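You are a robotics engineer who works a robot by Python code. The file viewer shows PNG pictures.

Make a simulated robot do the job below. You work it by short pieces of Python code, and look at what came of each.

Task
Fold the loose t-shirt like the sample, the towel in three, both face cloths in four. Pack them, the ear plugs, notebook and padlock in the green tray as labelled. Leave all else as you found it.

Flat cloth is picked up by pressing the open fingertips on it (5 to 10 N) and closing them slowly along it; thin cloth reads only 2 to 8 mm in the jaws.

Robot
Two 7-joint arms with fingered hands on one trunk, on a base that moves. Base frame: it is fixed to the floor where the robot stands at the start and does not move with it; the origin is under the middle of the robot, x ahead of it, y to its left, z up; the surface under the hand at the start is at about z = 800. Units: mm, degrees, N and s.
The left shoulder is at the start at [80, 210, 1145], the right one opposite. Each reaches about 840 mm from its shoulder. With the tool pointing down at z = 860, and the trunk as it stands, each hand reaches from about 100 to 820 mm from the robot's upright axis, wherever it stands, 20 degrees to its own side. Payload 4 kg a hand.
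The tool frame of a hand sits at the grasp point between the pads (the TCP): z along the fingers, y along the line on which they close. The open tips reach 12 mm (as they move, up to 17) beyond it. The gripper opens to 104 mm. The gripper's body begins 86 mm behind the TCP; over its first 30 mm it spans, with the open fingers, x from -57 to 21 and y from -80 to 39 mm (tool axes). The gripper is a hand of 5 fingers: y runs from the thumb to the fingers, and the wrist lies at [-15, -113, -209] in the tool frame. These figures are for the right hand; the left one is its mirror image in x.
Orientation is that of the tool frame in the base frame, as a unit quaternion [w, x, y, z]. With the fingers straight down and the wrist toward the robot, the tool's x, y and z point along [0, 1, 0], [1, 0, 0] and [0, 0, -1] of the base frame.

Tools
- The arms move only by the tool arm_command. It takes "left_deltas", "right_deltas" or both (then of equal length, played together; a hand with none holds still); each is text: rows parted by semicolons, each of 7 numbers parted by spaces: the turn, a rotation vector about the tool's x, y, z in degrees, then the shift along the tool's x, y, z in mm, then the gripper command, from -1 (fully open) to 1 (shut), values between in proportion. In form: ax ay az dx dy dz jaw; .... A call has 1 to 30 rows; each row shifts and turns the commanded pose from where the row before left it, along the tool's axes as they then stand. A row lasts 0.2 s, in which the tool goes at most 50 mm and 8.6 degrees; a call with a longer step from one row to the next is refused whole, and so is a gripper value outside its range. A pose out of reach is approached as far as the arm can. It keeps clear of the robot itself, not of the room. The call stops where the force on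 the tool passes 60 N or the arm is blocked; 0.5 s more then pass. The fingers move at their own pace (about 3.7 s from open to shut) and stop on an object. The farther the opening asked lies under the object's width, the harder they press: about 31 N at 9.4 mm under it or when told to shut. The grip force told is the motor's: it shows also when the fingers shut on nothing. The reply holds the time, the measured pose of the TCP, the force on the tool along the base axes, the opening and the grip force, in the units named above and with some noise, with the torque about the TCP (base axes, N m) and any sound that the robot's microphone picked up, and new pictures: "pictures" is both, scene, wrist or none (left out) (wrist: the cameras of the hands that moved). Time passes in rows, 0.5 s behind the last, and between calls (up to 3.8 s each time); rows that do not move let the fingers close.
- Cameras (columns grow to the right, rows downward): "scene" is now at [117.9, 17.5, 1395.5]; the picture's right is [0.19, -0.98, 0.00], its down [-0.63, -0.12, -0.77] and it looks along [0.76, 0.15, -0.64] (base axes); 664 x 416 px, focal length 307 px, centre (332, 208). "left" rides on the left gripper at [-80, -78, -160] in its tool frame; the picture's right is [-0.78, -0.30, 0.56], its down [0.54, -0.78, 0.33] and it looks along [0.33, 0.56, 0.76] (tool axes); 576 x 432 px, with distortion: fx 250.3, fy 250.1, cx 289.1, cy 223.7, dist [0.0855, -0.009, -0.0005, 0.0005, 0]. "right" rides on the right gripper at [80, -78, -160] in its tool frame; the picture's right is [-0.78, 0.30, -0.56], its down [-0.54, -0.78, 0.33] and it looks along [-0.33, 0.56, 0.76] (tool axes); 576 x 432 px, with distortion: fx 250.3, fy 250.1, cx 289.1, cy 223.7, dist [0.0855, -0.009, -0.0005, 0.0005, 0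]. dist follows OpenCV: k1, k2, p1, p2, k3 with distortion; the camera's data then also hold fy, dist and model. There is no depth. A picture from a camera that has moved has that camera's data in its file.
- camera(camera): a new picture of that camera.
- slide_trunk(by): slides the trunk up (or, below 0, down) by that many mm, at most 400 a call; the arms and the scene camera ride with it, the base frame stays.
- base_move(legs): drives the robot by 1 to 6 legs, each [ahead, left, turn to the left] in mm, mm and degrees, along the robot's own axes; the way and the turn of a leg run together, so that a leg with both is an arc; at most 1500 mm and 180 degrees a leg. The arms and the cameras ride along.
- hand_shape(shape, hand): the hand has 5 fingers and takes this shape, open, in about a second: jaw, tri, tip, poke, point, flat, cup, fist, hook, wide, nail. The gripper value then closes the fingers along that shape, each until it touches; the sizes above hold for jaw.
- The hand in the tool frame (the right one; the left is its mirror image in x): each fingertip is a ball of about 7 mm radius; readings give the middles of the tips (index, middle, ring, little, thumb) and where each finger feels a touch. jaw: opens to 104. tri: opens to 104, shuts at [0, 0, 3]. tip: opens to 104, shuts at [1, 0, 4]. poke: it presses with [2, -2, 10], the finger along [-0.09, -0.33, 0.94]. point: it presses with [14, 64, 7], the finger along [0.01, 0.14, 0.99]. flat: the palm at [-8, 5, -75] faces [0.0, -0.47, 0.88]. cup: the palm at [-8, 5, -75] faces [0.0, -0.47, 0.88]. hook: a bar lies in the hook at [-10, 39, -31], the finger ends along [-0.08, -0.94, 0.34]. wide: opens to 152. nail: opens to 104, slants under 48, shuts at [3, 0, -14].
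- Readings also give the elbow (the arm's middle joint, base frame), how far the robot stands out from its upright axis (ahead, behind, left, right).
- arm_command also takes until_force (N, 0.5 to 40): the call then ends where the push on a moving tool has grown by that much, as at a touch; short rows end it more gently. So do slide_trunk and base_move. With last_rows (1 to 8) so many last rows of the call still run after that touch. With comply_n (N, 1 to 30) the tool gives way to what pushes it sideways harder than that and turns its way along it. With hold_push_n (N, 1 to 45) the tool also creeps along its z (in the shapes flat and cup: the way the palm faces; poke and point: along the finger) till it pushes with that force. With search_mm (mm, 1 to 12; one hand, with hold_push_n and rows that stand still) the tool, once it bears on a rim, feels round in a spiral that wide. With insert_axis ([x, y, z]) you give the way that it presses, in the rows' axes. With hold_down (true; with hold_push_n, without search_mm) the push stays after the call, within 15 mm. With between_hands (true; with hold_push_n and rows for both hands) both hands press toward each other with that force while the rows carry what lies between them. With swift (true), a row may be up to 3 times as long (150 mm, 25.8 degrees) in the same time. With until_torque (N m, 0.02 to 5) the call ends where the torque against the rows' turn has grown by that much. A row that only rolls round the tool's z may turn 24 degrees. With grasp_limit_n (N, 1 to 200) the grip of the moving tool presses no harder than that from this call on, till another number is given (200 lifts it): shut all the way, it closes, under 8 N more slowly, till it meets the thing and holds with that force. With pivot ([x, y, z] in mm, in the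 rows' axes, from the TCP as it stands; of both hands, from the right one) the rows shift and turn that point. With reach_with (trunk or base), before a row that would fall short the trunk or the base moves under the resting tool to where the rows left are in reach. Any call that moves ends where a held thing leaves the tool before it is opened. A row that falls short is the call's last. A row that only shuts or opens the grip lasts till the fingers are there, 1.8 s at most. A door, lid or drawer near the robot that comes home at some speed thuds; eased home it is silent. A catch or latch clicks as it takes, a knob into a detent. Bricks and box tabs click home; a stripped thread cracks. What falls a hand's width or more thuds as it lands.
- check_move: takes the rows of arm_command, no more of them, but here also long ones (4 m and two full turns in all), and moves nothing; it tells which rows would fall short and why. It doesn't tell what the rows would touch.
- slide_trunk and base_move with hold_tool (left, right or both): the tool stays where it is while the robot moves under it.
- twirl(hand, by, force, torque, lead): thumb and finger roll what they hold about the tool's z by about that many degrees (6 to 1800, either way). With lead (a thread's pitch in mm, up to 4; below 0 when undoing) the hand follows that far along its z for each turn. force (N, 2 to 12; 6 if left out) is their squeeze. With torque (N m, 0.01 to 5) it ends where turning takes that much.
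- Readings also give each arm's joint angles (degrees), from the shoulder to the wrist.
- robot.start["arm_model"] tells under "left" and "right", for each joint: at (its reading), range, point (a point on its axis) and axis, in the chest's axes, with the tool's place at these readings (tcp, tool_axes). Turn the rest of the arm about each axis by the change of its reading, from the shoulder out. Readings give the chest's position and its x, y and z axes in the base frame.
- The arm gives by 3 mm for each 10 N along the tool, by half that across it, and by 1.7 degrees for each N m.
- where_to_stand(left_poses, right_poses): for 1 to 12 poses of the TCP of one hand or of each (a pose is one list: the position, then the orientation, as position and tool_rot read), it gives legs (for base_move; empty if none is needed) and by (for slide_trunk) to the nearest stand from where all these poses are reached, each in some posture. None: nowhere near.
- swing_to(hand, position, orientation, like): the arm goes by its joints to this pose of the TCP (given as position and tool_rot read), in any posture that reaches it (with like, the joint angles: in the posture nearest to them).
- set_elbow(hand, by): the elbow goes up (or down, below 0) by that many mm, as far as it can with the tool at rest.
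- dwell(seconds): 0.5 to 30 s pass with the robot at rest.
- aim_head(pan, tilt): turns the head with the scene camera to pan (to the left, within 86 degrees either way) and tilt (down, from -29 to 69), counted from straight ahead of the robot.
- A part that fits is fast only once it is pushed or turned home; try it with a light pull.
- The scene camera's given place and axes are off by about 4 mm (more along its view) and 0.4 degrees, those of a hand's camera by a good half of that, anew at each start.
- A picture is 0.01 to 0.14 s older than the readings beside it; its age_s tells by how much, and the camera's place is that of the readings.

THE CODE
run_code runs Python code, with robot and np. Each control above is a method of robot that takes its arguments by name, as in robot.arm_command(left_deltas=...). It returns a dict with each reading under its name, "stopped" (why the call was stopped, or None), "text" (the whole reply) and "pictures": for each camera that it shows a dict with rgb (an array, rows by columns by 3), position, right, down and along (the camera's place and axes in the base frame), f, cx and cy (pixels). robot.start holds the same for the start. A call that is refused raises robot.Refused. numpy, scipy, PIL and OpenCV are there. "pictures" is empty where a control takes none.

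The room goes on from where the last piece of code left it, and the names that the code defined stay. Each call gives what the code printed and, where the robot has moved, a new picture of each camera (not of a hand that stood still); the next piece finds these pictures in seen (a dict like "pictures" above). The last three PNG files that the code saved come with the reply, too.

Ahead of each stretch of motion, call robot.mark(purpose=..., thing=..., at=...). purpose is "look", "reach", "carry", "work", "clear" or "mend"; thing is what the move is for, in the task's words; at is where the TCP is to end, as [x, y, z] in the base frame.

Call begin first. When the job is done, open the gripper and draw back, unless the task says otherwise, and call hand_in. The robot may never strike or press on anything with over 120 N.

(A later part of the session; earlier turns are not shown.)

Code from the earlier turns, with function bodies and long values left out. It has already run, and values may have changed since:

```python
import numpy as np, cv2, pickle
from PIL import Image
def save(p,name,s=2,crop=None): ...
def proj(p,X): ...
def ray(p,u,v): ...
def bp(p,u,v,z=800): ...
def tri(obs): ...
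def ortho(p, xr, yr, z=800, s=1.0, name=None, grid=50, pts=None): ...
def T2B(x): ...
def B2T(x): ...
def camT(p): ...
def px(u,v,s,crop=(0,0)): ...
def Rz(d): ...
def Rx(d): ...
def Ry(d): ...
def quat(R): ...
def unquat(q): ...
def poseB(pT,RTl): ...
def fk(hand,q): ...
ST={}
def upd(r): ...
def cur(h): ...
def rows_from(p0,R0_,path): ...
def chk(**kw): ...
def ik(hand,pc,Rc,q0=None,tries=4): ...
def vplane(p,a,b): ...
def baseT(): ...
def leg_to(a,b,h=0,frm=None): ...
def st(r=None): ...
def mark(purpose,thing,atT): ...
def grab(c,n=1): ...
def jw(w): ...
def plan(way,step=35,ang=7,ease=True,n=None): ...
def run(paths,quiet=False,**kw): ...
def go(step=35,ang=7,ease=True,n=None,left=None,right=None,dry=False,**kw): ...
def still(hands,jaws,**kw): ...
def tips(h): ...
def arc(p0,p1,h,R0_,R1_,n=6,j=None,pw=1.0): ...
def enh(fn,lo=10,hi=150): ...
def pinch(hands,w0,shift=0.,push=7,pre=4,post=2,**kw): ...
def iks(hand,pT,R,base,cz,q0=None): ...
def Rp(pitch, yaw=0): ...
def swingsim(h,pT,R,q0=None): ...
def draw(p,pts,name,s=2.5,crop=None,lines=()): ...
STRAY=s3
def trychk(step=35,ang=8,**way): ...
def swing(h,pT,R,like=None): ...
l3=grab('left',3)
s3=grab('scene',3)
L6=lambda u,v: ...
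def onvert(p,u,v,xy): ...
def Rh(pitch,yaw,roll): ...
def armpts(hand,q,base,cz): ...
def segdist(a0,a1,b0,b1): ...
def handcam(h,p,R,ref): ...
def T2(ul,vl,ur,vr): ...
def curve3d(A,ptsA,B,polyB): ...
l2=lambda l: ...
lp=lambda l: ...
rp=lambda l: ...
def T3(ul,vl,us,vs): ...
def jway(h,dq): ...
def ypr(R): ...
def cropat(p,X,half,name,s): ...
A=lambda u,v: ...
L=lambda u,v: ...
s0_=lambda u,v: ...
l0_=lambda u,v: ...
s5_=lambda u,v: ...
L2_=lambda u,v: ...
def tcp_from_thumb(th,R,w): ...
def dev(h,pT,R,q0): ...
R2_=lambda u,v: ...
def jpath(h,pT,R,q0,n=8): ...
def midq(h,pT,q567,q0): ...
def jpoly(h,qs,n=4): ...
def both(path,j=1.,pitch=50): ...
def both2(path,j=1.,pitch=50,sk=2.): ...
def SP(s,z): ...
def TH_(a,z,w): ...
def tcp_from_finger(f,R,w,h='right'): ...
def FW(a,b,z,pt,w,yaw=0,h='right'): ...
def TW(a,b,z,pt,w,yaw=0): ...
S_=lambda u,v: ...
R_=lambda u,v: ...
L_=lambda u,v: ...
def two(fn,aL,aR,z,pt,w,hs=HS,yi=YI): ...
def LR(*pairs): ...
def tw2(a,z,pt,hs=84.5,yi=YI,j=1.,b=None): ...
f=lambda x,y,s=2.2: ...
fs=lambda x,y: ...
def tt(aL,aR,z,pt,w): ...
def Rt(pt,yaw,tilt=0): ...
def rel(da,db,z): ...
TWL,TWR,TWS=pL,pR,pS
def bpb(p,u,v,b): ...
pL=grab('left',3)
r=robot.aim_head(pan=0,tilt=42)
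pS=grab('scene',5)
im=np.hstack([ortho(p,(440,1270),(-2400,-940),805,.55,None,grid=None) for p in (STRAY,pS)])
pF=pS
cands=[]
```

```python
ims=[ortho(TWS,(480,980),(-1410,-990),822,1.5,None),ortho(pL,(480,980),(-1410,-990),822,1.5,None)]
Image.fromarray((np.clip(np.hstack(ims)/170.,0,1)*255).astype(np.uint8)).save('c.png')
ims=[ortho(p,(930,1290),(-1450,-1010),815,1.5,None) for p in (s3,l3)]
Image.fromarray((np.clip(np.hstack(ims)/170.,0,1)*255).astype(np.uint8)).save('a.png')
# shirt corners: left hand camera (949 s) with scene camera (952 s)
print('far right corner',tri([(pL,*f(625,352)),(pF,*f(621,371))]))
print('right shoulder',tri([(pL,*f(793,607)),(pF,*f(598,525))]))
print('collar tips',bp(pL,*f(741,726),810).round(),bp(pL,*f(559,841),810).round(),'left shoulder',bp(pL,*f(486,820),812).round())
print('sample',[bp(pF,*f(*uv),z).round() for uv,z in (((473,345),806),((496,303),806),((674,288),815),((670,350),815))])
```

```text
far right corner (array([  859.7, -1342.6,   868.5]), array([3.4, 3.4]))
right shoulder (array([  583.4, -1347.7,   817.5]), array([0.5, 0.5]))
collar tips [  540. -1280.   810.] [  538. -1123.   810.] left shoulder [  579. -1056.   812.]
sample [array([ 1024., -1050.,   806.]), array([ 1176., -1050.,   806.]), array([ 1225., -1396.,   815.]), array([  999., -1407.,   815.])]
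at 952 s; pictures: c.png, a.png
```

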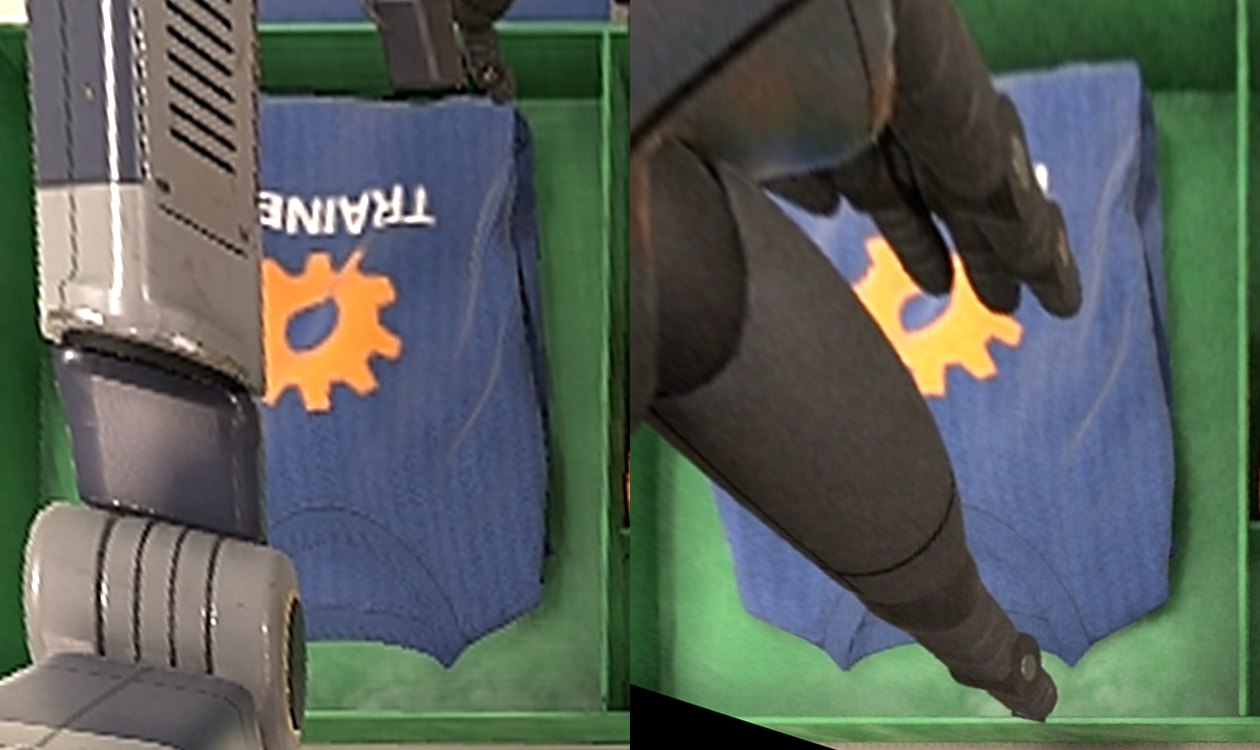

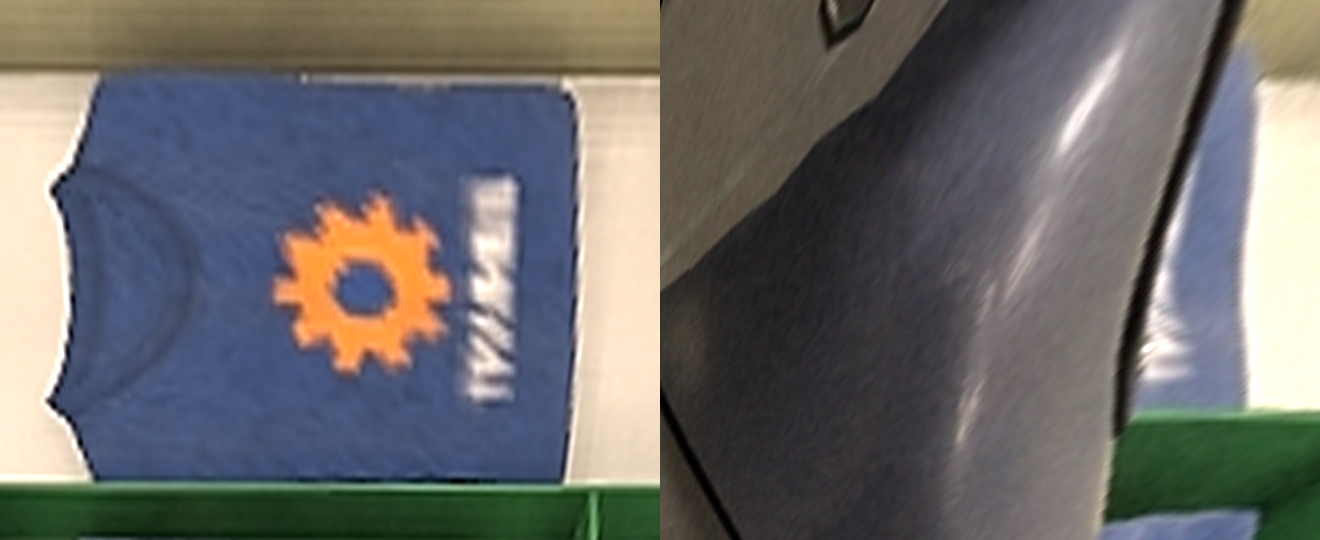

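Request:
hand_in()

```text
Handed in.
```

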